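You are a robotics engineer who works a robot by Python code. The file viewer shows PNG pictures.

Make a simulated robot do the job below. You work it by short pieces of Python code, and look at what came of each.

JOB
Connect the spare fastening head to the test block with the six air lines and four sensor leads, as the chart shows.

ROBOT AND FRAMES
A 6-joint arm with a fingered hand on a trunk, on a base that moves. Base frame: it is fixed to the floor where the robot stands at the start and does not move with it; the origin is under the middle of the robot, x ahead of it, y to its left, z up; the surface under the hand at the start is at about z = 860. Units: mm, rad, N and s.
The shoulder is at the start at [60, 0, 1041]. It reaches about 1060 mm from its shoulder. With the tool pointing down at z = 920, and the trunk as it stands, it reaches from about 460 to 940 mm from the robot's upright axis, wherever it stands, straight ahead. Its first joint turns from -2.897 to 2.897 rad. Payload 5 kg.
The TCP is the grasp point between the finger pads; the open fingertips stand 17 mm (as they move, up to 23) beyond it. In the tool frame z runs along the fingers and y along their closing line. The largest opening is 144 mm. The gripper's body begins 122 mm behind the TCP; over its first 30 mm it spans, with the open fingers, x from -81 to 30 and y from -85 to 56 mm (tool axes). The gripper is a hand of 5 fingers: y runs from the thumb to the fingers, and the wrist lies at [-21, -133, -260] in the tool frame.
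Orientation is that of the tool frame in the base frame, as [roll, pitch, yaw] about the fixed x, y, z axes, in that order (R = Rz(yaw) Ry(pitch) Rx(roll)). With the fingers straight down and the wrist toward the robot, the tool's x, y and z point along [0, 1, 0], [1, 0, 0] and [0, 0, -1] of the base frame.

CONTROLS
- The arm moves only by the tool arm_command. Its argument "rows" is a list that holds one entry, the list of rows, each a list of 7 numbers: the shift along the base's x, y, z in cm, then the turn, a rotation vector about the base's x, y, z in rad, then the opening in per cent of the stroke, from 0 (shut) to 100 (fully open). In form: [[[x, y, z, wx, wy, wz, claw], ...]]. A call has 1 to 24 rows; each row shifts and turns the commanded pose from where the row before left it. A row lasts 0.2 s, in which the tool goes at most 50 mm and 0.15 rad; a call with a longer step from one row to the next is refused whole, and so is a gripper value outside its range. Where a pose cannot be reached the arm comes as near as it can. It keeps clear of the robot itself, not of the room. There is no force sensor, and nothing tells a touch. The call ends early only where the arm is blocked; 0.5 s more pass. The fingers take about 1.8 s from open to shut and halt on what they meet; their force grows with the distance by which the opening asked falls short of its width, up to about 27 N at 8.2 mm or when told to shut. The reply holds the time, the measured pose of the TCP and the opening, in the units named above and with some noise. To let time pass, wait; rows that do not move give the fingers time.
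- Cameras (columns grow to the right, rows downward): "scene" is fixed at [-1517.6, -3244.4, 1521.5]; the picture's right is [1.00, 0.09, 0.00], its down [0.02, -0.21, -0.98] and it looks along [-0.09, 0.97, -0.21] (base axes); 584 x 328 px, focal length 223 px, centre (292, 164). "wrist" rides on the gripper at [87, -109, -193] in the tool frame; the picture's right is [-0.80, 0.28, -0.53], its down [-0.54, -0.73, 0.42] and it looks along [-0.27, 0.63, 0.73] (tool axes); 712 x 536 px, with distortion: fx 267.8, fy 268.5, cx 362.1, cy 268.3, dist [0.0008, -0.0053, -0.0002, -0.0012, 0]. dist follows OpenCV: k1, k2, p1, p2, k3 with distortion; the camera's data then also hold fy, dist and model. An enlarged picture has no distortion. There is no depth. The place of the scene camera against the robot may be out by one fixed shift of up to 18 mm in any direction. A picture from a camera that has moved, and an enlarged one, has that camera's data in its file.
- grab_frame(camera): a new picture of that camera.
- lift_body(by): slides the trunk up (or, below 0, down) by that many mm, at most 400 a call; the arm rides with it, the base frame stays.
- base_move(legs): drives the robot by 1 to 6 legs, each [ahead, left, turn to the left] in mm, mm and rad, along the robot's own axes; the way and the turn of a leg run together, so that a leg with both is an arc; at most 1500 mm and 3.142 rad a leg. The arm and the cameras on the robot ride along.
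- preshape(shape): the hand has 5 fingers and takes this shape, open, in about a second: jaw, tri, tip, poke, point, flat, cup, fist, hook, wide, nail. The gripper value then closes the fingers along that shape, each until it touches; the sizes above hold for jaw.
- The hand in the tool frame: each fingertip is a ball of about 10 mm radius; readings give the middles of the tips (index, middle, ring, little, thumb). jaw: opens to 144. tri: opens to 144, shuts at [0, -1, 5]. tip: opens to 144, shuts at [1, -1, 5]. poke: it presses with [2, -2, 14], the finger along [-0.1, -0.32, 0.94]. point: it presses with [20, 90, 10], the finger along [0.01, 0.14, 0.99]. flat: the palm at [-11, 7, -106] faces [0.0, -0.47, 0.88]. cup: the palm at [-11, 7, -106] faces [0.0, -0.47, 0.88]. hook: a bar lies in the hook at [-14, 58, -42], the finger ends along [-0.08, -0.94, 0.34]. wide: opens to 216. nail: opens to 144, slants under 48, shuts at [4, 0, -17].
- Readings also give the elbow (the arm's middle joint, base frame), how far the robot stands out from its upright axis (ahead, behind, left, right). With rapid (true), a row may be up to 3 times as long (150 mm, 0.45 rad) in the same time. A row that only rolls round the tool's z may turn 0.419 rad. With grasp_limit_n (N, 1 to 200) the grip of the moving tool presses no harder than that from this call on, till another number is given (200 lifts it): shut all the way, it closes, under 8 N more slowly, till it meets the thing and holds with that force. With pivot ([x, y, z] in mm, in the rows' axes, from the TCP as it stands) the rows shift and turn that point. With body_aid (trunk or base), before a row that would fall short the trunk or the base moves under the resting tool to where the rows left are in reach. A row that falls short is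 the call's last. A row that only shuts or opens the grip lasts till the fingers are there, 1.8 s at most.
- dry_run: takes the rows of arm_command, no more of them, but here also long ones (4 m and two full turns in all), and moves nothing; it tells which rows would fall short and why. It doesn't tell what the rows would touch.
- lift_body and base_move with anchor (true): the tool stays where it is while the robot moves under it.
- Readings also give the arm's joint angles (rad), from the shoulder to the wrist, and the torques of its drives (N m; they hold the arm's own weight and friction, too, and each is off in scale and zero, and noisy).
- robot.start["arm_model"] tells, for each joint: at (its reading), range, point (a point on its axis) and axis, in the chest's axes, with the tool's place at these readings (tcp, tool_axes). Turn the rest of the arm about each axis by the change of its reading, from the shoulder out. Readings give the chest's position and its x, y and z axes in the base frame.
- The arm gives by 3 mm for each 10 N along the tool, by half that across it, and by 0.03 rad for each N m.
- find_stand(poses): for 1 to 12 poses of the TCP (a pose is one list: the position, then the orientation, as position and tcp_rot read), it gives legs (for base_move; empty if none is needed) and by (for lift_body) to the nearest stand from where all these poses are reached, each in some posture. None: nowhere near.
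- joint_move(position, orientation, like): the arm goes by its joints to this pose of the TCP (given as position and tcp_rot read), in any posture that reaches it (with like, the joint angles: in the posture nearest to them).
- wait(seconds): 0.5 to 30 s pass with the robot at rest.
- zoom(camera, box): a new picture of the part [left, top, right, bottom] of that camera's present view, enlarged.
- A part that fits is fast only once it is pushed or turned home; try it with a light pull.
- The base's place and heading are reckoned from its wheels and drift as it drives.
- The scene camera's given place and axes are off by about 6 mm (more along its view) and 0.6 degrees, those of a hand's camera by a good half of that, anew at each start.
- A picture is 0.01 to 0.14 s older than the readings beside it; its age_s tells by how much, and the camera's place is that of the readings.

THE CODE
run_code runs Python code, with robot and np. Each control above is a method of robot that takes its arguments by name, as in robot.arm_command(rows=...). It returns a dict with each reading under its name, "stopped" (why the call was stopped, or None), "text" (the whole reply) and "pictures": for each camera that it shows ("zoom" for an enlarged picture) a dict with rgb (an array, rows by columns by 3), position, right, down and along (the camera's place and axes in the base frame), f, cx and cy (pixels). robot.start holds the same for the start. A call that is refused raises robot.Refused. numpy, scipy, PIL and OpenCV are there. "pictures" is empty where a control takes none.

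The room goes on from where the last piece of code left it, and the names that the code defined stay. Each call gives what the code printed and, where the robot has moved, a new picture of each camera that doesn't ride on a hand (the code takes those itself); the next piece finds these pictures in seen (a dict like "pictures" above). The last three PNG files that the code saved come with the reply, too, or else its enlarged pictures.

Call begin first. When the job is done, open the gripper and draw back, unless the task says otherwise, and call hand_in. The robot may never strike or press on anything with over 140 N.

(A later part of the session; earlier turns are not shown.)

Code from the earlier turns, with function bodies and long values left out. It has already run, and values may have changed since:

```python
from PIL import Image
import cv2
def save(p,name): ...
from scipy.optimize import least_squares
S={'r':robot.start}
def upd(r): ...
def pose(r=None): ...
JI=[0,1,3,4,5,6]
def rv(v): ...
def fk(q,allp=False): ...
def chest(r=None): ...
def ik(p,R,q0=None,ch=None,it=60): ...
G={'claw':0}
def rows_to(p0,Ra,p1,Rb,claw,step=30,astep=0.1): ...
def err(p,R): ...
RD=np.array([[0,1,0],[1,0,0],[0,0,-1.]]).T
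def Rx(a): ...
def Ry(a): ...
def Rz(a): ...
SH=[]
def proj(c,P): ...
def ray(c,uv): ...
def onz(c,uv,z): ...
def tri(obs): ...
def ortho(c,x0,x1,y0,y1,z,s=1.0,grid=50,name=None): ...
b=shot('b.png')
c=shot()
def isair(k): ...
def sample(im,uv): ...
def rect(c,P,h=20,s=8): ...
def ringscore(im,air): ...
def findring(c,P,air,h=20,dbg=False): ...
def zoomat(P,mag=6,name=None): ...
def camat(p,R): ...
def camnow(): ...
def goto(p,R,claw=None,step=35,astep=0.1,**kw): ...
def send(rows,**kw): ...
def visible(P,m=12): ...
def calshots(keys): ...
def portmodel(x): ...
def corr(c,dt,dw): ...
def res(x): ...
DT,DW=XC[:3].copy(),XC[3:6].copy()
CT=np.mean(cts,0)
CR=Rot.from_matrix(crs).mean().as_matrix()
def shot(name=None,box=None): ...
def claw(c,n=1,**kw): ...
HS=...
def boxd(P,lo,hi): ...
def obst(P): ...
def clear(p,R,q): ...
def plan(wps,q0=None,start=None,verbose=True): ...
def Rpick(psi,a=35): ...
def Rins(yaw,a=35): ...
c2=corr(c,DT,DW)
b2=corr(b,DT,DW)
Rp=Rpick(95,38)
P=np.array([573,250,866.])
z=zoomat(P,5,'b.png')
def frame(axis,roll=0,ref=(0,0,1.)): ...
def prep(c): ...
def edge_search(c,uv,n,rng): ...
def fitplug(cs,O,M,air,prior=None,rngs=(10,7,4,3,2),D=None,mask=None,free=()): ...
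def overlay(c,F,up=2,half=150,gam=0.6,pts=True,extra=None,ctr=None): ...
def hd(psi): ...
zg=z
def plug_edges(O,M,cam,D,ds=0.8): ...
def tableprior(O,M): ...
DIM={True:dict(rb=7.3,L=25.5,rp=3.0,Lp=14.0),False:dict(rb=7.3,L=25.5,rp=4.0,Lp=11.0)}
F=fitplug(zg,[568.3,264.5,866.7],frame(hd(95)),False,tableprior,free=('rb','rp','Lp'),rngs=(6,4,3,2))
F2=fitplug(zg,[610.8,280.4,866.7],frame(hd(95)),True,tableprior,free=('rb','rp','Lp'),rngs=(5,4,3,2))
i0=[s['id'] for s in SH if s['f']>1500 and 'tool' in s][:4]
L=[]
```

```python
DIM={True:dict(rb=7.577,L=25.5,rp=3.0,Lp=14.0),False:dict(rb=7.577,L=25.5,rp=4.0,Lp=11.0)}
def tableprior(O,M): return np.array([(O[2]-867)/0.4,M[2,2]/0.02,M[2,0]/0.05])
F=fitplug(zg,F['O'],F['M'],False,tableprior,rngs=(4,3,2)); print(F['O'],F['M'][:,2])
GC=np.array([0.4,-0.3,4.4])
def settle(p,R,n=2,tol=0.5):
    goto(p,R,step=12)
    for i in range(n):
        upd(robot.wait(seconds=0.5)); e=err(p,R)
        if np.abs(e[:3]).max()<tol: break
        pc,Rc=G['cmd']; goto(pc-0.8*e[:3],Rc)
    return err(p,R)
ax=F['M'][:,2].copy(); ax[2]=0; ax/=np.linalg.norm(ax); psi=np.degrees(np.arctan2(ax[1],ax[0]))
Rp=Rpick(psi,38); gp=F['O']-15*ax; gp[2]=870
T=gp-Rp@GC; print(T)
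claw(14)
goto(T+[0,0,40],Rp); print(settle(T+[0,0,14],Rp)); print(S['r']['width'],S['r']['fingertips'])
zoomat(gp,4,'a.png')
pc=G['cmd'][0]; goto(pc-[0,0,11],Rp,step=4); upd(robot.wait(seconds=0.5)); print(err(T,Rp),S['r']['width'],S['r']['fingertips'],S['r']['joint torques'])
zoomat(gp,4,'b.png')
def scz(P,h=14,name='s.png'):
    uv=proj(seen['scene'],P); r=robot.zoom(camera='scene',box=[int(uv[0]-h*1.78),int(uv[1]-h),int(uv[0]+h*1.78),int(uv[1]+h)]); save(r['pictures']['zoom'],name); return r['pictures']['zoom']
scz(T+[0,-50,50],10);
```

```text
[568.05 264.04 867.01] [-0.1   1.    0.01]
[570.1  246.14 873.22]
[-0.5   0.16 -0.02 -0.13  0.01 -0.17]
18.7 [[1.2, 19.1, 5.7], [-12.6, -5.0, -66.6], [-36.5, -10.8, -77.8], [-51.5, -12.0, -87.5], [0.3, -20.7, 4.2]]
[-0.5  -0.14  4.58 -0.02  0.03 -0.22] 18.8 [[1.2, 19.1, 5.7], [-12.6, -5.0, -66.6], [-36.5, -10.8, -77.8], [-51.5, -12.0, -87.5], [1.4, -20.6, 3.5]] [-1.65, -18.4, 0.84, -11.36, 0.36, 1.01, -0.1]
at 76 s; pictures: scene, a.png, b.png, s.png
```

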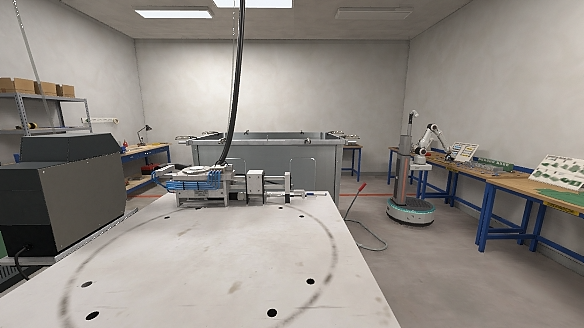

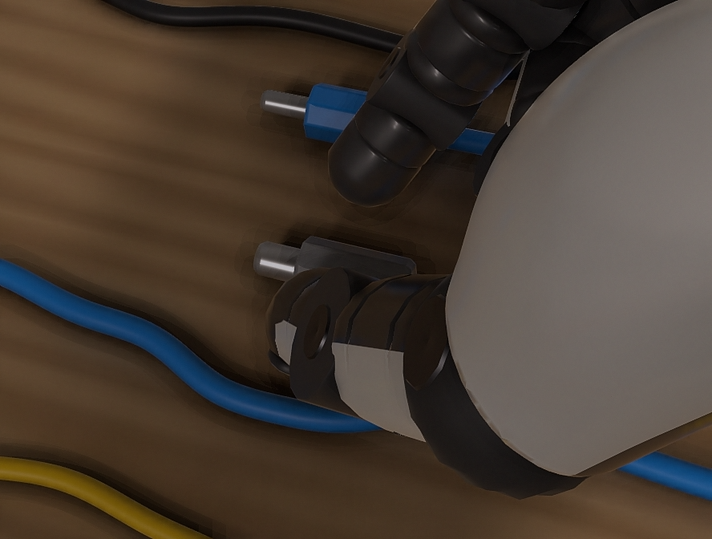

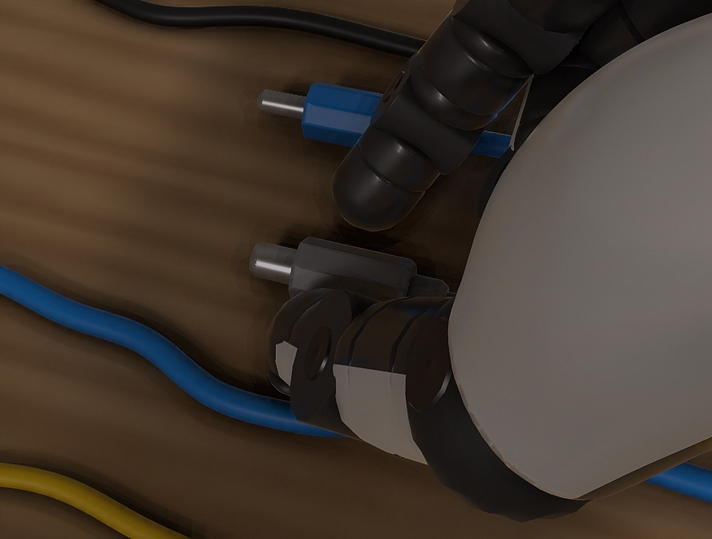

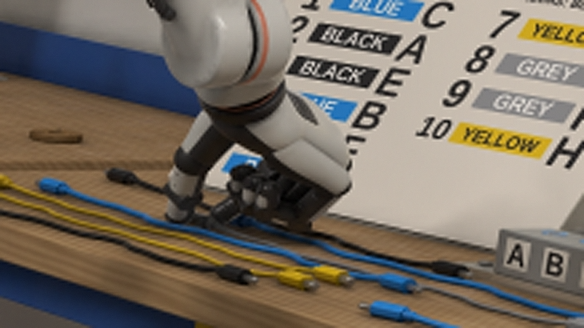

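```python
goto(G['cmd'][0]+[0,0,6],Rp,step=6); upd(robot.wait(seconds=0.5)); print(err(T,Rp),S['r']['fingertips'],S['r']['joint torques'])
goto(T+[0,0,120],Rp)
P=np.array([600,-150,1200.]); sc=seen['scene']; y=P-sc['position']; y/=np.linalg.norm(y)
zz=np.array([0,0,-1.]); zz=zz-y*(y@zz); zz/=np.linalg.norm(zz); Rs=np.array([np.cross(y,zz),y,zz]).T
ok,q=plan([([560,100,1150],Rz(20)@RD),(P,Rs)])
if ok:
    goto([560,100,1150],Rz(20)@RD); goto(P,Rs); upd(robot.wait(seconds=0.5))
    zs=scz(P+[0,0,80],14)
    p,R=pose(); s=4; X,Z=np.meshgrid(np.arange(120,-120,-1/s),np.arange(-220,40,1/s))
    uv=proj(zs,p+X[...,None]*R[:,0]+Z[...,None]*R[:,2]).astype(np.float32)
    im=cv2.remap(zs['rgb'],uv[...,0],uv[...,1],cv2.INTER_CUBIC); im=(255*(im/255.)**0.7).astype(np.uint8)
    for x in range(-100,120,20): cv2.line(im,((120-x)*s,0),((120-x)*s,im.shape[0]),(255,255,0),1); cv2.putText(im,str(x),((120-x)*s,12),0,0.4,(255,0,0))
    for x in range(-200,40,20): cv2.line(im,(0,(220+x)*s),(im.shape[1],(220+x)*s),(255,255,0),1); cv2.putText(im,str(x),(0,(220+x)*s),0,0.4,(255,0,0))
    Image.fromarray(im).save('a.png')
```

```text
[ 0.9  -0.14  9.38 -0.23 -0.09 -0.19] [[1.2, 19.1, 5.7], [-12.6, -5.0, -66.6], [-36.5, -10.8, -77.8], [-51.5, -12.0, -87.5], [-1.3, -22.6, 3.9]] [-1.2, -19.63, 0.72, -12.88, 0.72, 1.69, 0.04]
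wp [ 560.  100. 1150.] q [-0.09 -0.19  0.    1.83 -0.08  1.04 -0.61] err 0.0 jump 0.17 |j6| 0.61 lim 0.41 (155.0, 'table', 'thIP')
wp [ 600. -150. 1200.] q [ 0.47  0.35  0.    1.05 -0.12  2.03 -2.05] err 0.0 jump 0.19 |j6| 1.11 lim 0.78 (282.0, 'head', 'idxmid')
at 83 s; pictures: scene, s.png, a.png
```

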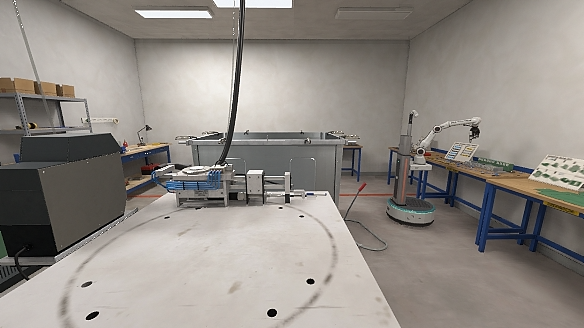

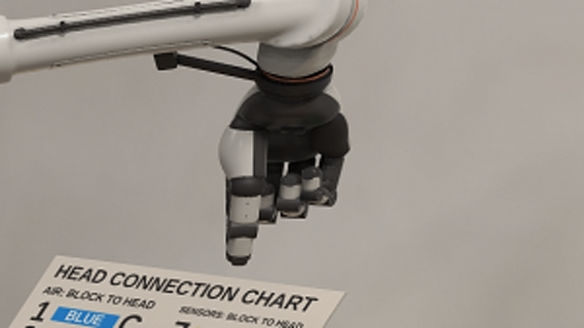

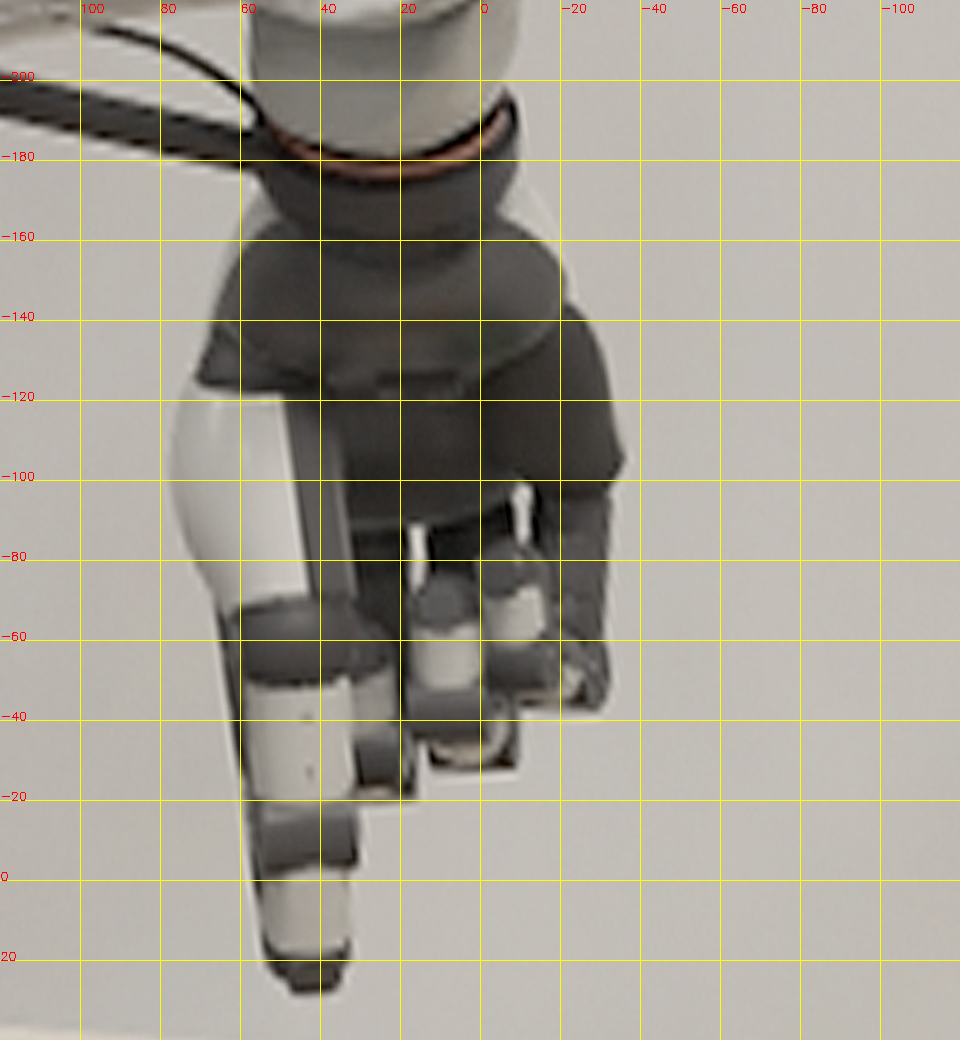

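```python
HS[6]=[-18,33,-42,11]; HS[7]=[-43,30,-50,12]; HS[8]=[-65,25,-64,12]; HS[9]=[-64,30,-115,16]
Rp=Rpick(95,35); T=np.array([555,-125,880.])
ok,q=plan([([560,-120,1050],RD),(T+[0,0,60],Rp),(T,Rp)])
goto([560,-120,1050],RD); goto(T+[0,0,60],Rp); print(settle(T+[0,0,3],Rp))
off=G['cmd'][0]-(T+[0,0,3])
for zc in [881,879,877,876,875,874,873,872,871]:
    goto(np.r_[T[:2],zc]+off,Rp); upd(robot.wait(seconds=0.5)); r=S['r']
    print(zc,np.array(r['position']),np.array(r['fingertips'][0]),np.array(r['fingertips'][4]),np.array(r['joint torques'])[JI])
    if r['position'][2]-zc>2: break
zoomat(pose()[0],5,'a.png')
goto(T+[0,0,40],Rp);
```

```text
wp [ 560. -120. 1050.] q [ 0.36 -0.14  0.    2.02  0.14  0.79 -0.78] err 0.0 jump 0.14 |j6| 0.79 lim 0.55 (183.0, 'head', 'idxmid')
wp [ 555. -125.  940.] q [ 0.67  0.29  0.    1.96  0.71  1.22 -1.53] err 0.0 jump 0.13 |j6| 0.82 lim 0.54 (83.0, 'table', 'litPIP')
wp [ 555. -125.  880.] q [ 0.67  0.4   0.    1.99  0.81  1.15 -1.64] err 0.0 jump 0.06 |j6| 1.15 lim 0.58 (23.0, 'table', 'litPIP')
[ 0.   -0.6   0.1   0.23  0.05 -0.16]
881 [ 555.  -125.2  881.6] [ 1.2 19.1  5.7] [ -1.3 -22.6   3.9] [ -1.33 -22.86 -12.02   1.61   1.74   0.07]
879 [ 554.3 -124.3  879.5] [ 1.2 19.1  5.7] [ -1.3 -22.6   3.9] [ -1.27 -22.95 -12.     1.59   1.73   0.06]
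877 [ 555.6 -124.   879. ] [ 1.2 19.1  5.7] [ -0.9 -22.2   3.9] [ -1.56 -21.95 -11.34   1.3    1.42  -0.01]
876 [ 554.4 -125.3  877.3] [ 1.2 19.1  5.7] [  1.3 -20.9   3.9] [ -1.69 -20.94 -10.79   1.14   1.16  -0.12]
875 [ 554.4 -125.3  877. ] [ 1.2 19.1  5.7] [  1.3 -20.9   3.9] [ -1.67 -20.26 -10.36   0.88   0.68  -0.24]
874 [ 555.9 -125.8  876.8] [ 1.2 19.1  5.7] [  1.  -21.8   4.5] [ -1.53 -19.11 -10.27   0.84   0.13  -0.46]
at 100 s; pictures: scene, a.png
```

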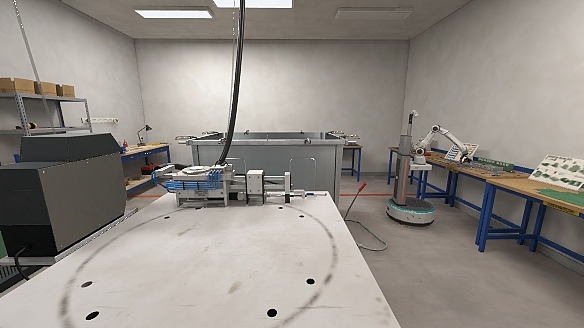

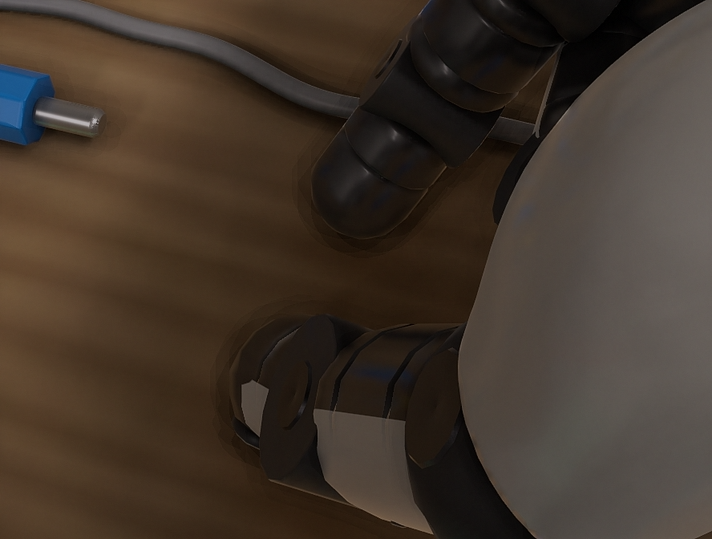

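```python
P=np.array([600,-100,1200.]); xx=-(P-sc['position']); xx/=-np.linalg.norm(xx)
zz=np.array([0,0,-1.]); zz=zz-xx*(xx@zz); zz/=np.linalg.norm(zz); Rs=np.array([xx,np.cross(zz,xx),zz]).T
ok,q=plan([([560,-110,1100],RD),(P,Rs)])
L=[];L2=[]
if ok:
    goto([560,-110,1100],RD); goto(P,Rs)
    for sh in ['tip','nail']:
        upd(robot.preshape(shape=sh)); claw(12); upd(robot.wait(seconds=0.5)); print(S['r']['fingertips'])
        acc=[]
        for dz in [0,0.7,1.4,2.1]:
            goto(P+[dz,0,dz*0.9],Rs)
            zs=scz(P+[0,0,40],9)
            p,R=pose(); s=6; X,Z=np.meshgrid(np.arange(-30,100,1/s),np.arange(-80,45,1/s))
            uv=proj(zs,p+X[...,None]*R[:,1]+Z[...,None]*R[:,2]-30*R[:,1]-0*R[:,2]).astype(np.float32)
            X,Z=np.meshgrid(np.arange(-100,30,1/s),np.arange(-80,45,1/s))
            uv=proj(zs,p+X[...,None]*R[:,1]+Z[...,None]*R[:,2]).astype(np.float32)
            acc.append(cv2.remap(zs['rgb'],uv[...,0],uv[...,1],cv2.INTER_CUBIC).astype(float))
        im=(255*(np.mean(acc,0)/255.)**0.7).astype(np.uint8)
        for x in range(-100,30,20): cv2.line(im,((100+x)*s,0),((100+x)*s,im.shape[0]),(255,255,0),1); cv2.putText(im,str(x),((100+x)*s,12),0,0.4,(255,0,0))
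        for x in range(-60,45,20): cv2.line(im,(0,(80+x)*s),(im.shape[1],(80+x)*s),(255,255,0),1); cv2.putText(im,str(x),(0,(80+x)*s),0,0.4,(255,0,0))
        L.append(im)
        z=zoomat(p+R@[0,0,-5],6); L2.append((255*(z['rgb']/255.)**0.6).astype(np.uint8))
    Image.fromarray(np.hstack(L)).save('a.png'); Image.fromarray(np.hstack(L2)).save('b.png')
```

```text
wp [ 560. -110. 1100.] q [ 0.34 -0.17  0.    1.93  0.04  0.92 -0.72] err 0.0 jump 0.14 |j6| 0.92 lim 0.55 (90.0, 'table', 'thIP')
wp [ 600. -100. 1200.] q [ 0.05 -0.05  0.    1.56 -0.79  1.32  0.22] err 0.0 jump 0.16 |j6| 0.92 lim 0.67 (238.0, 'head', 'idxmid')
[[1.6, 17.9, 4.5], [-12.1, -5.2, -66.8], [-35.3, -10.2, -78.7], [-52.2, -10.9, -89.1], [-0.4, -19.8, 4.7]]
[[4.2, 19.3, -15.7], [-12.1, -5.2, -66.8], [-34.5, -10.2, -78.3], [-52.2, -10.9, -89.1], [3.2, -20.3, -17.8]]
at 116 s; pictures: scene, s.png, a.png, b.png
```

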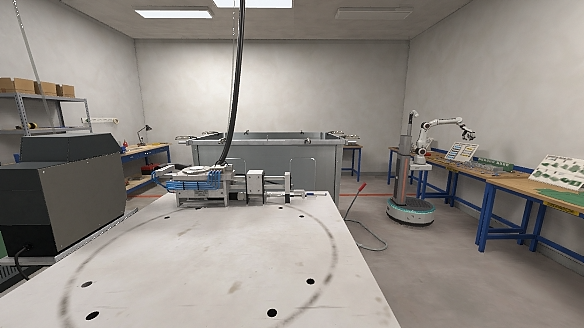

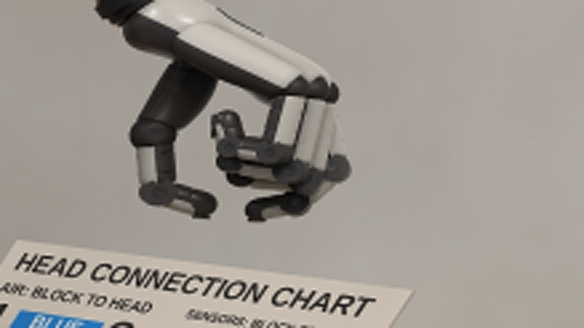

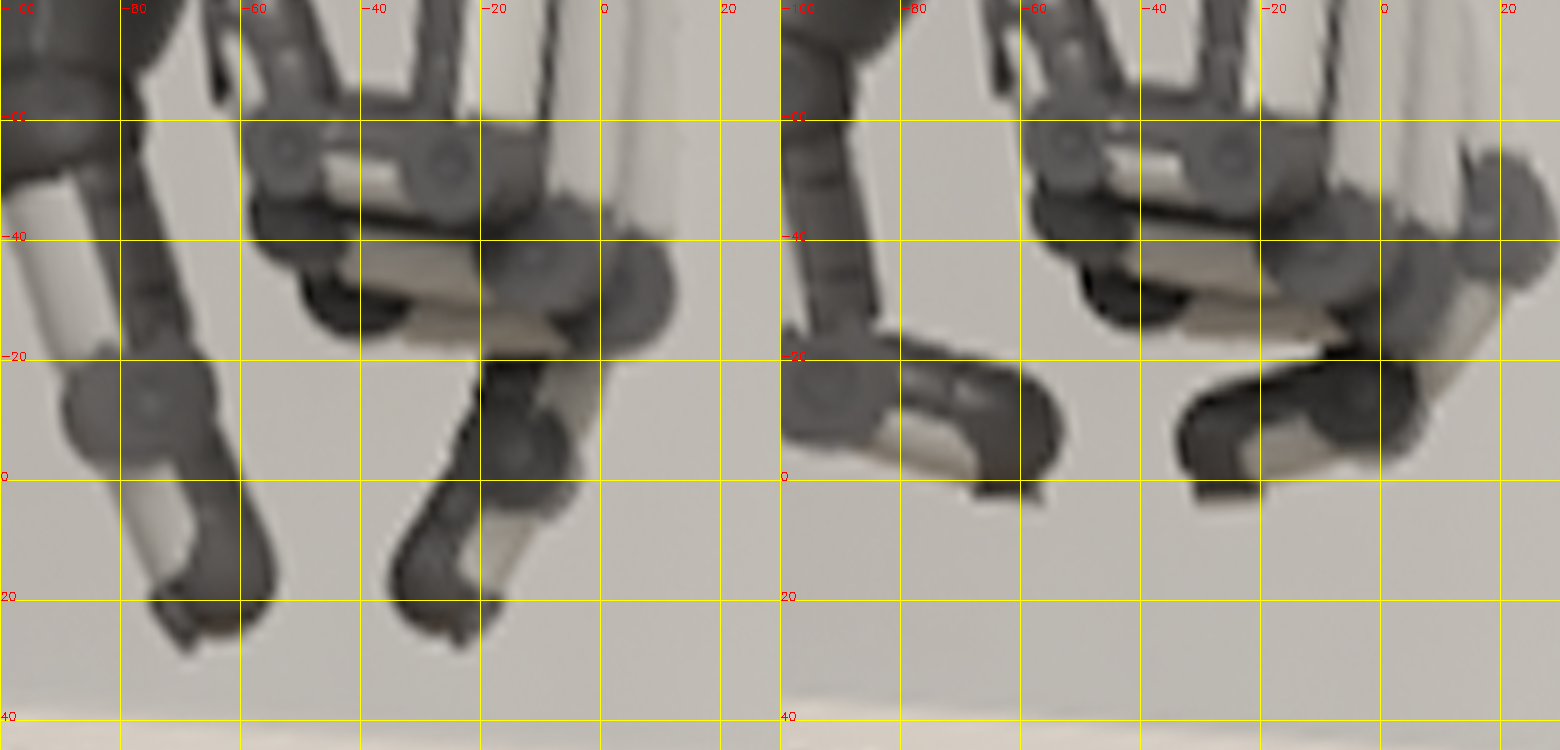

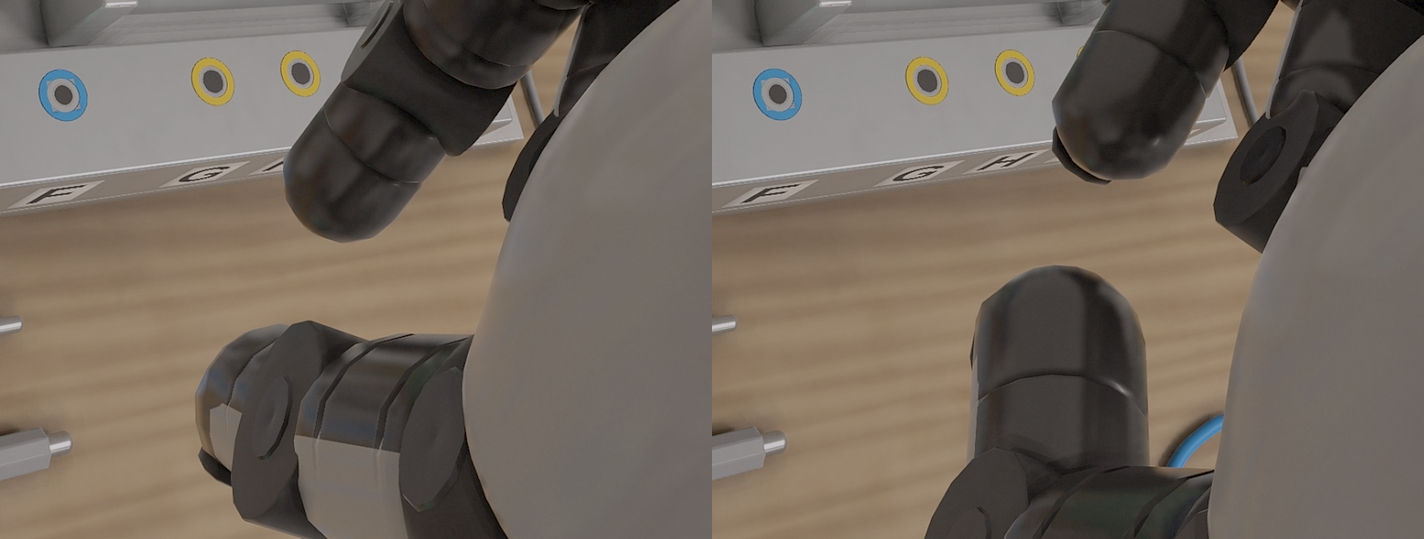

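```python
upd(robot.preshape(shape='tip')); claw(15)
Rp=Rpick(psi,35)
ok,q=plan([([570,100,1080],RD),([578,190,960],Rp)])
goto([570,100,1080],RD); goto([578,190,960],Rp); upd(robot.wait(seconds=0.5))
z=zoomat(F['O']-10*F['M'][:,2],6)
F=fitplug(z,F['O'],F['M'],False,tableprior,rngs=(10,6,4,2)); print(F['O'],F['M'][:,2],F['inl'])
ax=F['M'][:,2].copy(); ax[2]=0; ax/=np.linalg.norm(ax); psi=np.degrees(np.arctan2(ax[1],ax[0]))
Rp=Rpick(psi,35); gp=F['O']-15*ax; T=gp-Rp@GC; T[2]=877
goto(T+[0,0,40],Rp); print(settle(T+[0,0,14],Rp))
off=G['cmd'][0]-(T+[0,0,14]); 
def st(tag=''):
    r=S['r']; print(tag,np.array(r['position']),r['width'],np.array(r['fingertips'][0]),np.array(r['fingertips'][4]),np.array(r['joint torques'])[JI])
st()
goto(T+off+[0,0,-3],Rp,step=4); upd(robot.wait(seconds=0.5)); st()
claw(0,grasp_limit_n=10); upd(robot.wait(seconds=0.5)); st()
zoomat(gp,6,'a.png')
goto(G['cmd'][0]+[0,0,20],Rp,step=4); upd(robot.wait(seconds=0.5)); st()
zoomat(gp+[0,0,18],6,'b.png');
```

```text
wp [ 570.  100. 1080.] q [-0.2  -0.18  0.    1.98 -0.4   0.83  0.09] err 0.0 jump 0.07 |j6| 0.83 lim 0.58 (216.0, 'head', 'idxmid')
wp [578. 190. 960.] q [-0.02  0.06  0.    2.2   1.13  0.64 -1.08] err 0.0 jump 0.22 |j6| 0.57 lim 0.36 (103.0, 'table', 'litPIP')
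[567.26 262.06 866.94] [-0.1   0.99  0.02] 180
[-0.03 -0.12 -0.6   0.11  0.09  0.04]
 [569.3 244.2 890.4] 23.2 [ 0.4 20.   4.9] [  0.1 -22.2   3.9] [ -1.3  -19.36 -13.38   0.69   1.36   0.06]
 [569.1 244.3 876.8] 23.2 [ 0.4 20.   4.9] [  0.9 -22.1   3.5] [ -1.86 -17.53 -11.35   0.24   0.76  -0.15]
 [569.2 244.6 876.8] 4.9 [ 1.8 13.7  6.1] [  1.7 -15.    4.7] [ -1.49 -17.7  -11.32   0.44   0.84  -0.17]
 [568.4 243.9 895.7] 0.0 [1.  7.8 6.3] [-0.1 -8.2  4. ] [ -1.23 -18.93 -13.36   0.75   1.31   0.05]
at 134 s; pictures: scene, a.png, b.png
```

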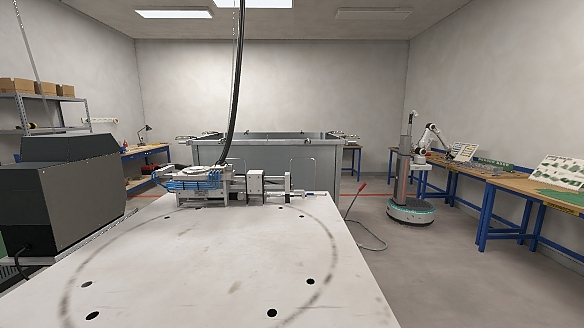

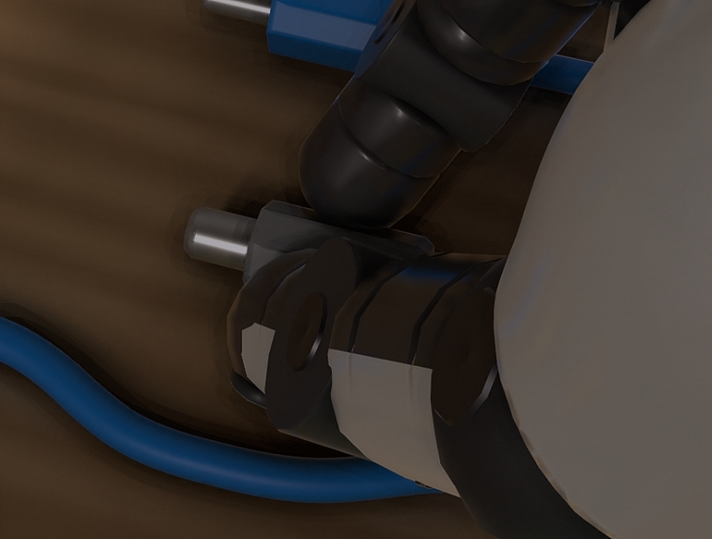

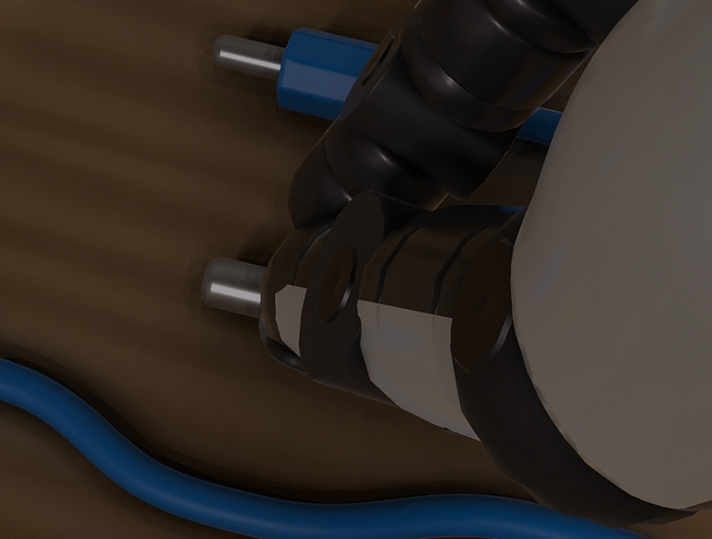

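```python
def measure_table(F,mag=6,rngs=(14,9,6,4,2),name=None):
    z=zoomat(F['O']-10*F['M'][:,2],mag)
    ax=F['M'][:,2].copy(); ax[2]=0; O=F['O'].copy(); O[2]=867
    F=fitplug(z,O,frame(ax),F['air'],tableprior,rngs=rngs); F['z']=z
    ax=F['M'][:,2].copy(); ax[2]=0; ax/=np.linalg.norm(ax); F['ax']=ax; F['psi']=np.degrees(np.arctan2(ax[1],ax[0]))
    print('plug',F['O'],'psi %.1f'%F['psi'],F['inl'],'/',F['n'])
    if name: Image.fromarray(overlay(z,F,1.5,170)).save(name)
    return F
claw(14,grasp_limit_n=200)
goto([578,190,950],Rp); upd(robot.wait(seconds=0.5))
F=measure_table(F,name='c.png')
Rp=Rpick(F['psi'],35); gp=F['O']-15*F['ax']; T=gp-Rp@GC; T[2]=877
goto(T+[0,0,40],Rp); print(settle(T+[0,0,14],Rp))
off=G['cmd'][0]-(T+[0,0,14]); st()
goto(T+off+[0,0,-7],Rp,step=4); upd(robot.wait(seconds=0.5)); st()
claw(0,grasp_limit_n=4); upd(robot.wait(seconds=0.5)); st()
zoomat(gp,6,'a.png')
for i in range(8):
    goto(G['cmd'][0]+[0,0,2.5],Rp,step=4); st(i)
zoomat(gp+[0,0,10],6,'b.png');
```

```text
plug [567.72 263.   866.95] psi 97.8 176 / 187
[-0.63 -2.15 -0.6   0.02 -0.07 -0.07]
 [569.8 243.2 890.4] 19.6 [ 1.3 20.   6.8] [  0.1 -21.1   5.3] [ -1.13 -19.53 -13.22   0.73   1.43   0.06]
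 [571.5 241.9 876.8] 19.2 [ 1.2 19.2  6.5] [  1.5 -20.8   4. ] [ -2.48 -12.74  -7.24  -0.48  -0.99  -0.64]
 [569.8 241.3 876.2] 5.9 [ 1.9 11.5  5.6] [  3.6 -16.6   5.6] [ -2.58 -12.56  -7.91  -0.5   -0.54  -0.51]
0 [569.4 241.6 876.3] 5.8 [ 1.9 11.5  5.6] [  2.7 -16.9   4.5] [ -2.57 -15.16  -8.92  -0.15   0.08  -0.37]
1 [570.3 244.5 876.5] 5.8 [ 1.9 11.5  5.6] [  2.1 -16.8   5.3] [ -2.07 -18.   -11.05   0.33   0.73  -0.1 ]
2 [571.  243.3 877.4] 4.9 [ 1.8 11.2  6.3] [  0.3 -17.    4.8] [ -1.66 -18.96 -11.59   0.49   1.11  -0.03]
3 [570.8 243.3 880.6] 5.0 [ 1.9 10.4  4.8] [  2.2 -12.8   4.2] [ -1.23 -19.09 -12.07   0.56   1.11  -0.09]
4 [568.7 243.6 882. ] 4.9 [2.  8.3 4.9] [  2.7 -12.7   3.1] [ -1.67 -19.93 -12.59   0.68   1.31   0.09]
5 [570.7 243.7 885. ] 3.9 [0.8 8.1 5.3] [  1.1 -12.3   3.6] [ -1.34 -19.8  -13.21   0.72   1.31   0.07]
6 [569.2 243.4 885.5] 0.0 [2.5 6.8 6.4] [-0.2 -9.9  4. ] [ -0.97 -19.49 -13.09   0.67   1.34   0.09]
7 [569.6 244.2 888.7] 0.0 [1.8 8.2 6.1] [ 0.5 -9.4  4.9] [ -1.74 -20.1  -12.93   0.69   1.3    0.09]
at 150 s; pictures: scene, c.png, a.png, b.png
```

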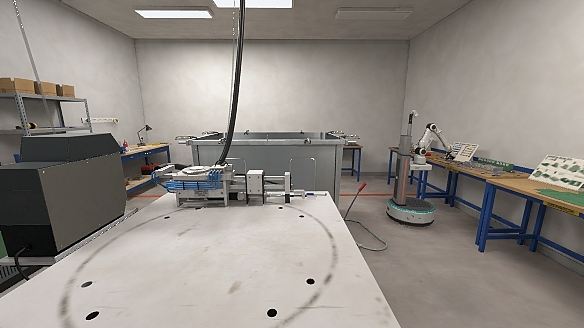

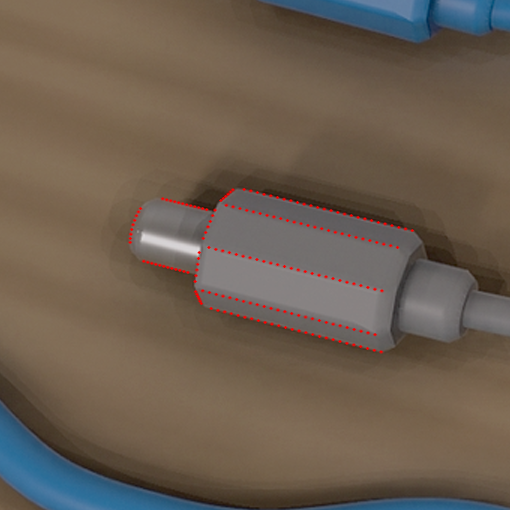

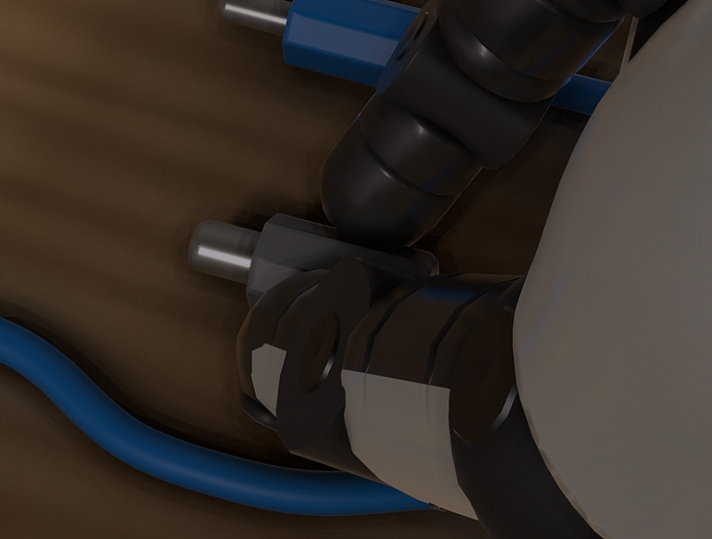

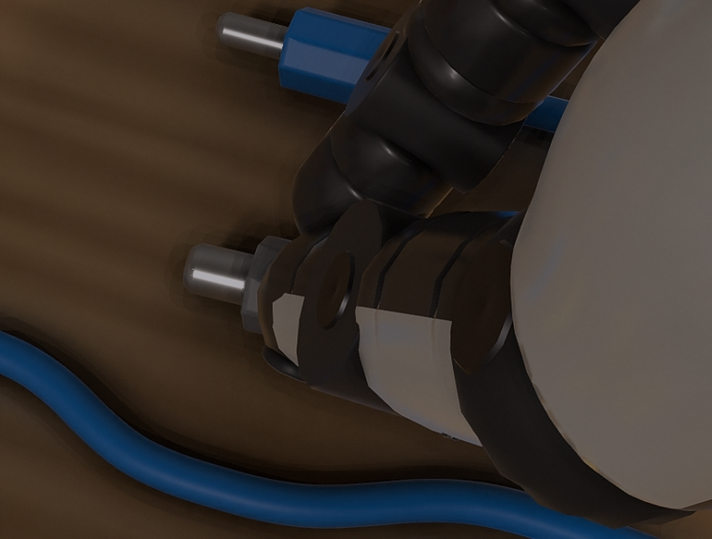

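```python
claw(14,grasp_limit_n=200); goto(G['cmd'][0]+[0,0,100],Rp)
upd(robot.preshape(shape='nail')); claw(18)
Rp=Rpick(110,25)
ok,q=plan([([560,0,1020],Rpick(100,25)),([510,-215,930],Rp)])
goto([560,0,1020],Rpick(100,25)); goto([510,-215,930],Rp); upd(robot.wait(seconds=0.5)); st()
d=shot('a.png')
P=np.array([488,-155,867.]); z=zoomat(P,6); ortho(z,P[0]-30,P[0]+30,P[1]-45,P[1]+45,867,8,grid=10,name='c.png');
```

```text
wp [ 560.    0. 1020.] q [ 0.37 -0.01  0.    2.05  0.61  1.04 -1.18] err 0.0 jump 0.06 |j6| 0.64 lim 0.40 (131.0, 'head', 'litPIP')
wp [ 510. -215.  930.] q [ 0.8   0.39  0.    1.78  0.41  1.43 -1.82] err 0.0 jump 0.09 |j6| 1.09 lim 0.53 (79.0, 'table', 'thIP')
 [ 508.5 -215.2  930.5] 25.6 [  4.1  23.3 -16.4] [  3.2 -25.4 -16.8] [ -1.61 -23.86 -13.02   1.86   1.5    0.12]
at 159 s; pictures: scene, a.png, c.png
```

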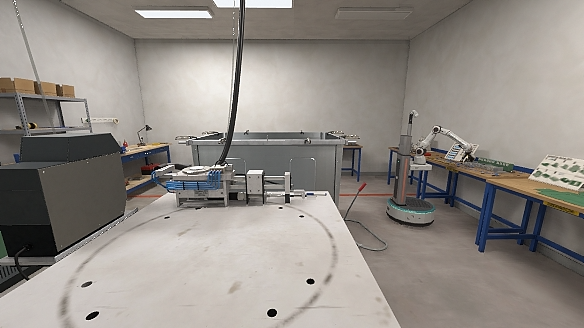

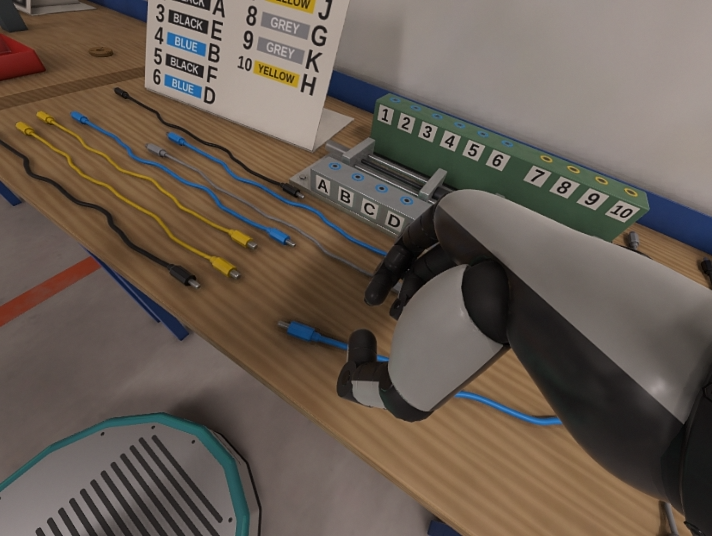

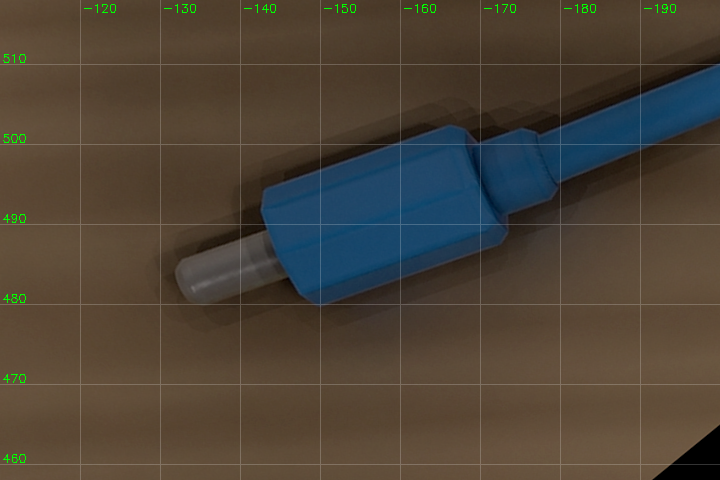

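```python
F=measure_table(dict(O=np.array([487,-145.5,867]),M=frame(hd(108)),air=True))
GN=np.array([3.5,-0.5,-17.])
def descend(T,R,off,z0,z1,dz=1.5,thr=2.0):
    t0=S['r']['joint torques'][1]
    for zc in np.arange(z0,z1-0.01,-dz):
        goto(np.r_[T[:2],zc]+off,R); upd(robot.wait(seconds=0.5)); st('%.1f'%zc)
        if S['r']['joint torques'][1]-t0>thr: break
    return zc
Rp=Rpick(F['psi'],25); gp=F['O']-15*F['ax']; T=gp-Rp@GN; T[2]=857
goto(T+[0,0,40],Rp); print(settle(T+[0,0,8],Rp)); off=G['cmd'][0]-(T+[0,0,8]); st()
descend(T,Rp,off,862,852)
claw(0,grasp_limit_n=5); upd(robot.wait(seconds=0.5)); st()
zoomat(gp,6,'a.png')
for i in range(4):
    goto(G['cmd'][0]+[0,0,6],Rp,step=8); st(i)
zoomat(gp+[0,0,20],6,'b.png');
```

```text
plug [ 486.92 -146.18  866.84] psi 109.2 161 / 187
[ 0.09 -0.51 -0.6   0.22  0.17  0.31]
 [ 491.1 -156.9  864.4] 25.6 [  4.1  23.3 -16.4] [  3.2 -25.4 -16.8] [ -1.46 -21.64 -11.54   1.53   1.67   0.09]
862.0 [ 492.1 -156.2  862.5] 25.6 [  4.1  23.3 -16.4] [  3.2 -25.4 -16.8] [ -1.33 -21.81 -11.47   1.52   1.66   0.1 ]
860.5 [ 491.  -155.8  860.1] 25.6 [  4.1  23.3 -16.4] [  3.2 -25.4 -16.8] [ -1.24 -21.97 -11.42   1.52   1.64   0.06]
859.0 [ 491.1 -156.7  858.6] 25.6 [  4.1  23.3 -16.4] [  3.2 -25.4 -16.8] [ -1.31 -22.31 -11.5    1.52   1.64   0.09]
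857.5 [ 493.  -156.5  857.7] 25.6 [  4.1  23.3 -16.4] [  3.2 -25.4 -16.8] [ -1.24 -21.89 -11.61   1.45   1.66   0.1 ]
856.0 [ 490.5 -155.8  856.5] 25.6 [  4.1  23.3 -16.4] [  3.2 -25.4 -16.8] [ -1.29 -21.89 -11.41   1.49   1.68   0.11]
854.5 [ 492.2 -155.6  854.6] 26.9 [  2.9  22.6 -16.5] [  3.2 -25.4 -16.8] [ -0.84 -20.98 -11.32   1.15   1.18  -0.01]
853.0 [ 492.  -155.7  854.4] 27.5 [  2.9  22.6 -16.5] [  2.8 -24.3 -18.3] [ -1.53 -19.15  -9.79   0.78   0.77  -0.05]
 [ 489.5 -155.7  854.8] 10.4 [  4.7  13.1 -15.7] [  3.5 -18.6 -18.3] [ -1.39 -19.86 -10.38   1.26   1.17  -0.04]
0 [ 492.1 -155.1  858.3] 7.8 [  3.7  12.  -14.5] [  3.7 -18.2 -17.4] [ -1.   -21.39 -11.82   1.46   1.78   0.13]
1 [ 492.1 -156.2  863.7] 8.0 [  3.7  12.  -14.5] [  3.7 -18.2 -17.4] [ -1.39 -21.3  -12.03   1.45   1.76   0.07]
2 [ 492.  -155.4  869.5] 8.0 [  3.7  12.  -14.5] [  3.7 -18.2 -17.4] [ -1.72 -21.55 -11.37   1.51   1.72   0.13]
3 [ 491.  -155.6  876.5] 8.0 [  3.7  12.  -14.5] [  3.7 -18.2 -17.4] [ -0.89 -21.4  -11.89   1.51   1.74   0.15]
at 176 s; pictures: scene, a.png, b.png
```

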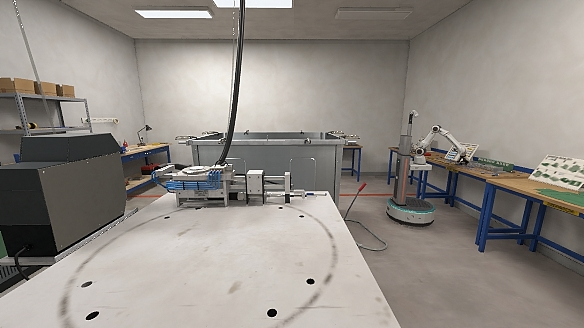

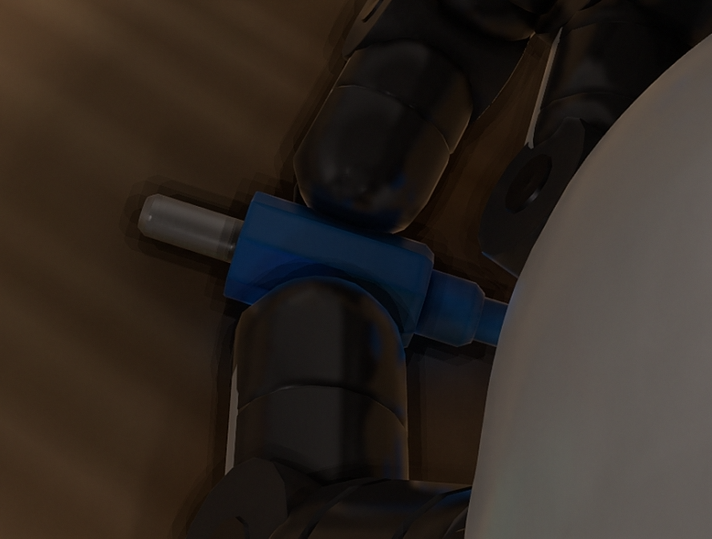

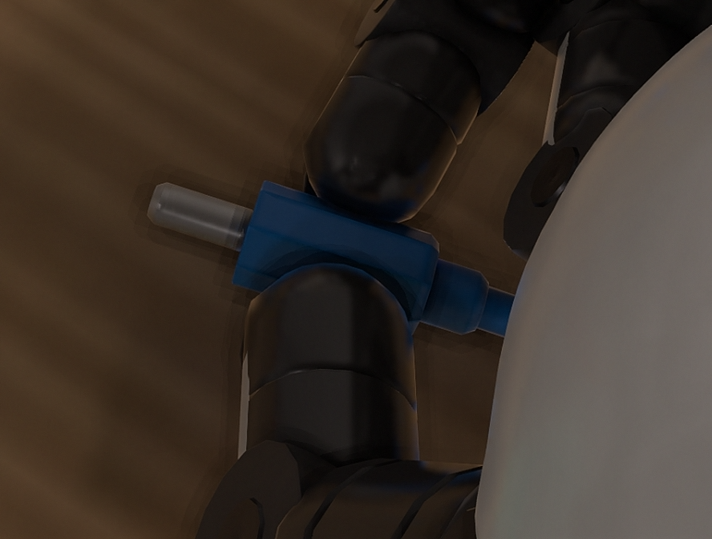

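```python
def toolcam(z):
    c=dict(z); c['position']=CT.copy(); c['right'],c['down'],c['along']=CR.T.copy(); c.pop('g',None); return c
def handmask(tips):
    ti,tt=np.array(tips[0]),np.array(tips[4])
    def m(c,uv,W):
        d=W-c['position']; dist=np.linalg.norm(d,axis=1); d=d/dist[:,None]; ok=np.ones(len(W),bool)
        for s in np.linspace(0,1,8):
            C=tt+s*np.array([0,-30,-7.]); ok&=np.linalg.norm(np.cross(C-c['position'],d),axis=1)>12.0
        ok&=np.linalg.norm(np.cross(ti-c['position'],d),axis=1)>10.3
        return ok
    return m
HBOX=None
def handshot():
    uv=proj(camat(np.zeros(3),np.eye(3)),np.array([14,0,-6.])); w,h=712/6,536/6
    return shot(None,[uv[0]-w/2,uv[1]-h/2,uv[0]+w/2,uv[1]+h/2])
def inhand(H,z=None,rngs=(12,8,5,3,2),name=None,ysd=1.0,pr=None):
    z=z or handshot(); c=toolcam(z); tips=z['tips']; mid=(np.array(tips[0])+np.array(tips[4]))/2+[0,0.5,0]
    def prior(O,M):
        t=(mid-O)@M[:,2]; C=O+t*M[:,2]
        out=[(C[1]-mid[1])/ysd,M[1,2]/0.15]
        return np.array(out) if pr is None else np.r_[out,pr(O,M)]
    Fh=fitplug(c,H['O'],H['M'],H['air'],prior,rngs=rngs,mask=handmask(tips)); Fh['z']=z; Fh['c']=c
    O,M=Fh['O'],Fh['M']; t=(mid-O)@M[:,2]; C=O+t*M[:,2]
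    Fh['tip']=O+M[:,2]*DIM[H['air']]['Lp']
    print('hand O',O,'tip',Fh['tip'],'tilt %.1f skew %.1f'%(np.degrees(np.arctan2(M[2,2],M[0,2])),np.degrees(np.arcsin(M[1,2]))),'grip at %.1f'%t,'off',C-mid,'roll %.0f'%np.degrees(np.arcsin(M[1,1])),Fh['inl'],'/',Fh['n'],'sd',Fh['sd'][:3],np.degrees(Fh['sd'][3:]))
    Fh['im']=overlay(c,Fh,1.6,190)
    if name: Image.fromarray(Fh['im']).save(name)
    return Fh
def H0(air,a=25,g=15):
    d=np.array([np.cos(np.radians(a)),0,np.sin(np.radians(a))]); n=np.array([-d[2],0,d[0]])
    return dict(O=np.array([3.7,-2,-16.5])+g*d+5.5*n,M=frame(d,0,-n),air=air)
H=inhand(H0(True),rngs=(20,14,8,5,3,2)); L=[H['im']]
goto(G['cmd'][0]+[0,0,40],Rp,step=10); st(); H=inhand(H); L.append(H['im'])
for f_ in [10,20]:
    claw(0,n=3,grasp_limit_n=f_); upd(robot.wait(seconds=0.5)); st(f_); H=inhand(H); L.append(H['im'])
def grid(L,name,n=2):
    L=list(L)
    while len(L)%n: L.append(np.zeros_like(L[0]))
    Image.fromarray(np.vstack([np.hstack(L[i:i+n]) for i in range(0,len(L),n)])).save(name)
grid(L,'a.png')
```

```text
hand O [15.71 -2.33 -7.25] tip [28.54 -2.78 -1.67] tilt 23.5 skew -1.9 grip at -14.5 off [-1.25  0.74  2.94] roll -1 96 / 187 sd [0.27 0.47 0.8 ] [0.6  0.66 0.52]
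 [ 492.5 -156.6  917. ] 8.0 [  3.7  12.  -14.5] [  3.7 -18.2 -17.4] [ -1.86 -20.15 -12.86   1.64   1.67   0.12]
hand O [15.95 -2.3  -7.56] tip [28.96 -2.67 -2.41] tilt 21.6 skew -1.5 grip at -14.5 off [-1.2   0.68  3.08] roll -1 98 / 187 sd [0.29 0.52 0.89] [0.68 0.78 0.66]
10 [ 491.  -156.1  916.4] 7.4 [  4.7  12.3 -16. ] [  4.3 -17.  -18.8] [ -1.42 -20.75 -12.86   1.73   1.59   0.1 ]
hand O [14.14 -1.   -3.75] tip [26.97  0.21  1.72] tilt 23.0 skew 4.9 grip at -14.2 off [-3.41 -0.38  8.1 ] roll 27 71 / 187 sd [0.32 0.6  1.02] [0.89 0.79 0.67]
20 [ 491.  -156.1  916.4] 6.2 [  4.7  12.3 -16. ] [  4.3 -17.  -18.8] [ -1.4  -20.65 -12.81   1.74   1.58   0.08]
hand O [13.88 -0.36 -3.01] tip [26.37  1.36  3.07] tilt 26.0 skew 7.0 grip at -14.8 off [-3.83 -0.32  7.95] roll 26 93 / 187 sd [0.32 0.57 0.97] [0.74 0.82 0.63]
at 180 s; pictures: scene, a.png
```

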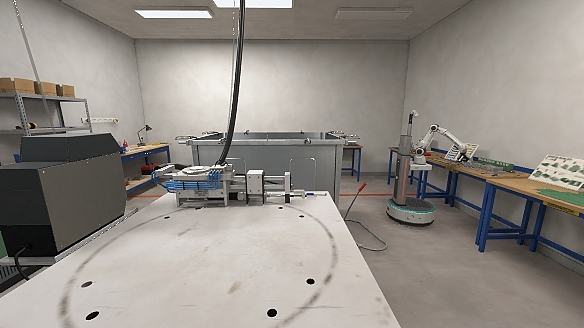

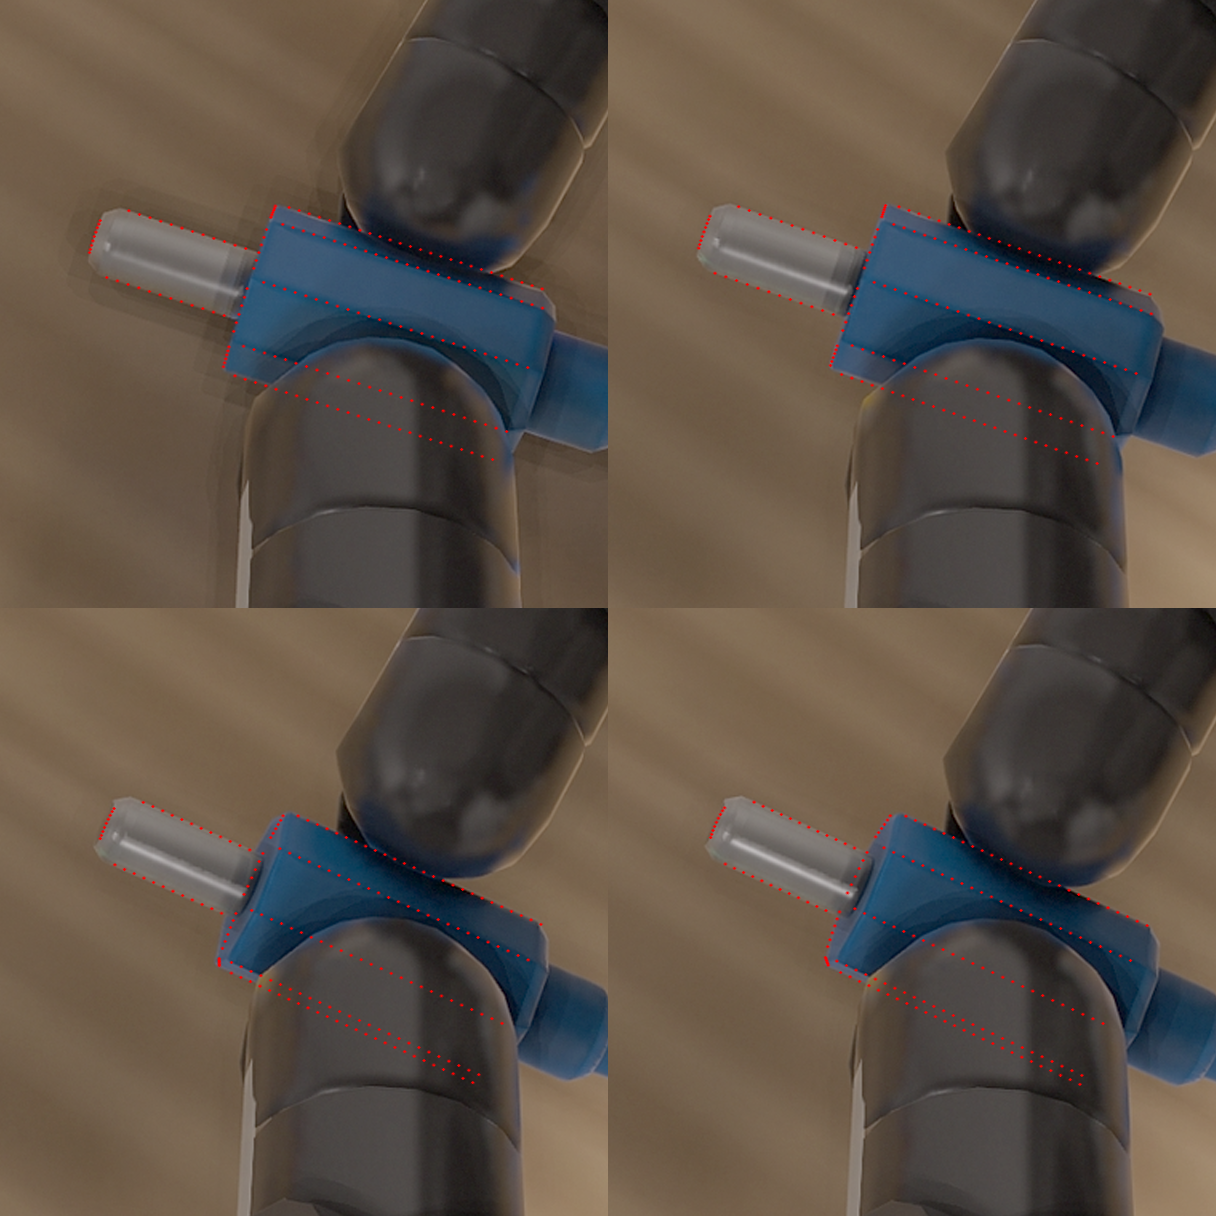

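```python
h=H0(True,3); h['O']=H['O'].copy(); H2=inhand(h,H['z'],rngs=(10,8,5,3,2)); L=[H2['im']]
goto(np.r_[T[:2],864]+off,Rp,step=8); claw(18); upd(robot.wait(seconds=0.5)); st()
goto(np.r_[T[:2],900],Rp); goto([510,-215,930],Rp); upd(robot.wait(seconds=0.5))
F=measure_table(F,rngs=(25,18,12,8,5,3,2)); L.append(overlay(F['z'],F,1.6,190))
grid(L,'a.png')
```

```text
hand O [14.32 -1.14 -4.41] tip [27.87 -1.   -0.92] tilt 14.4 skew 0.6 grip at -12.8 off [-2.53  0.59  9.81] roll -20 84 / 187 sd [0.32 0.56 0.96] [0.81 0.72 0.52]
 [ 489.8 -154.9  863.3] 26.4 [  4.   22.9 -15.9] [  2.8 -25.4 -18.2] [ -1.24 -21.51 -11.62   1.51   1.66   0.09]
plug [ 486.51 -144.62  867.04] psi 110.7 163 / 187
at 187 s; pictures: scene, a.png
```

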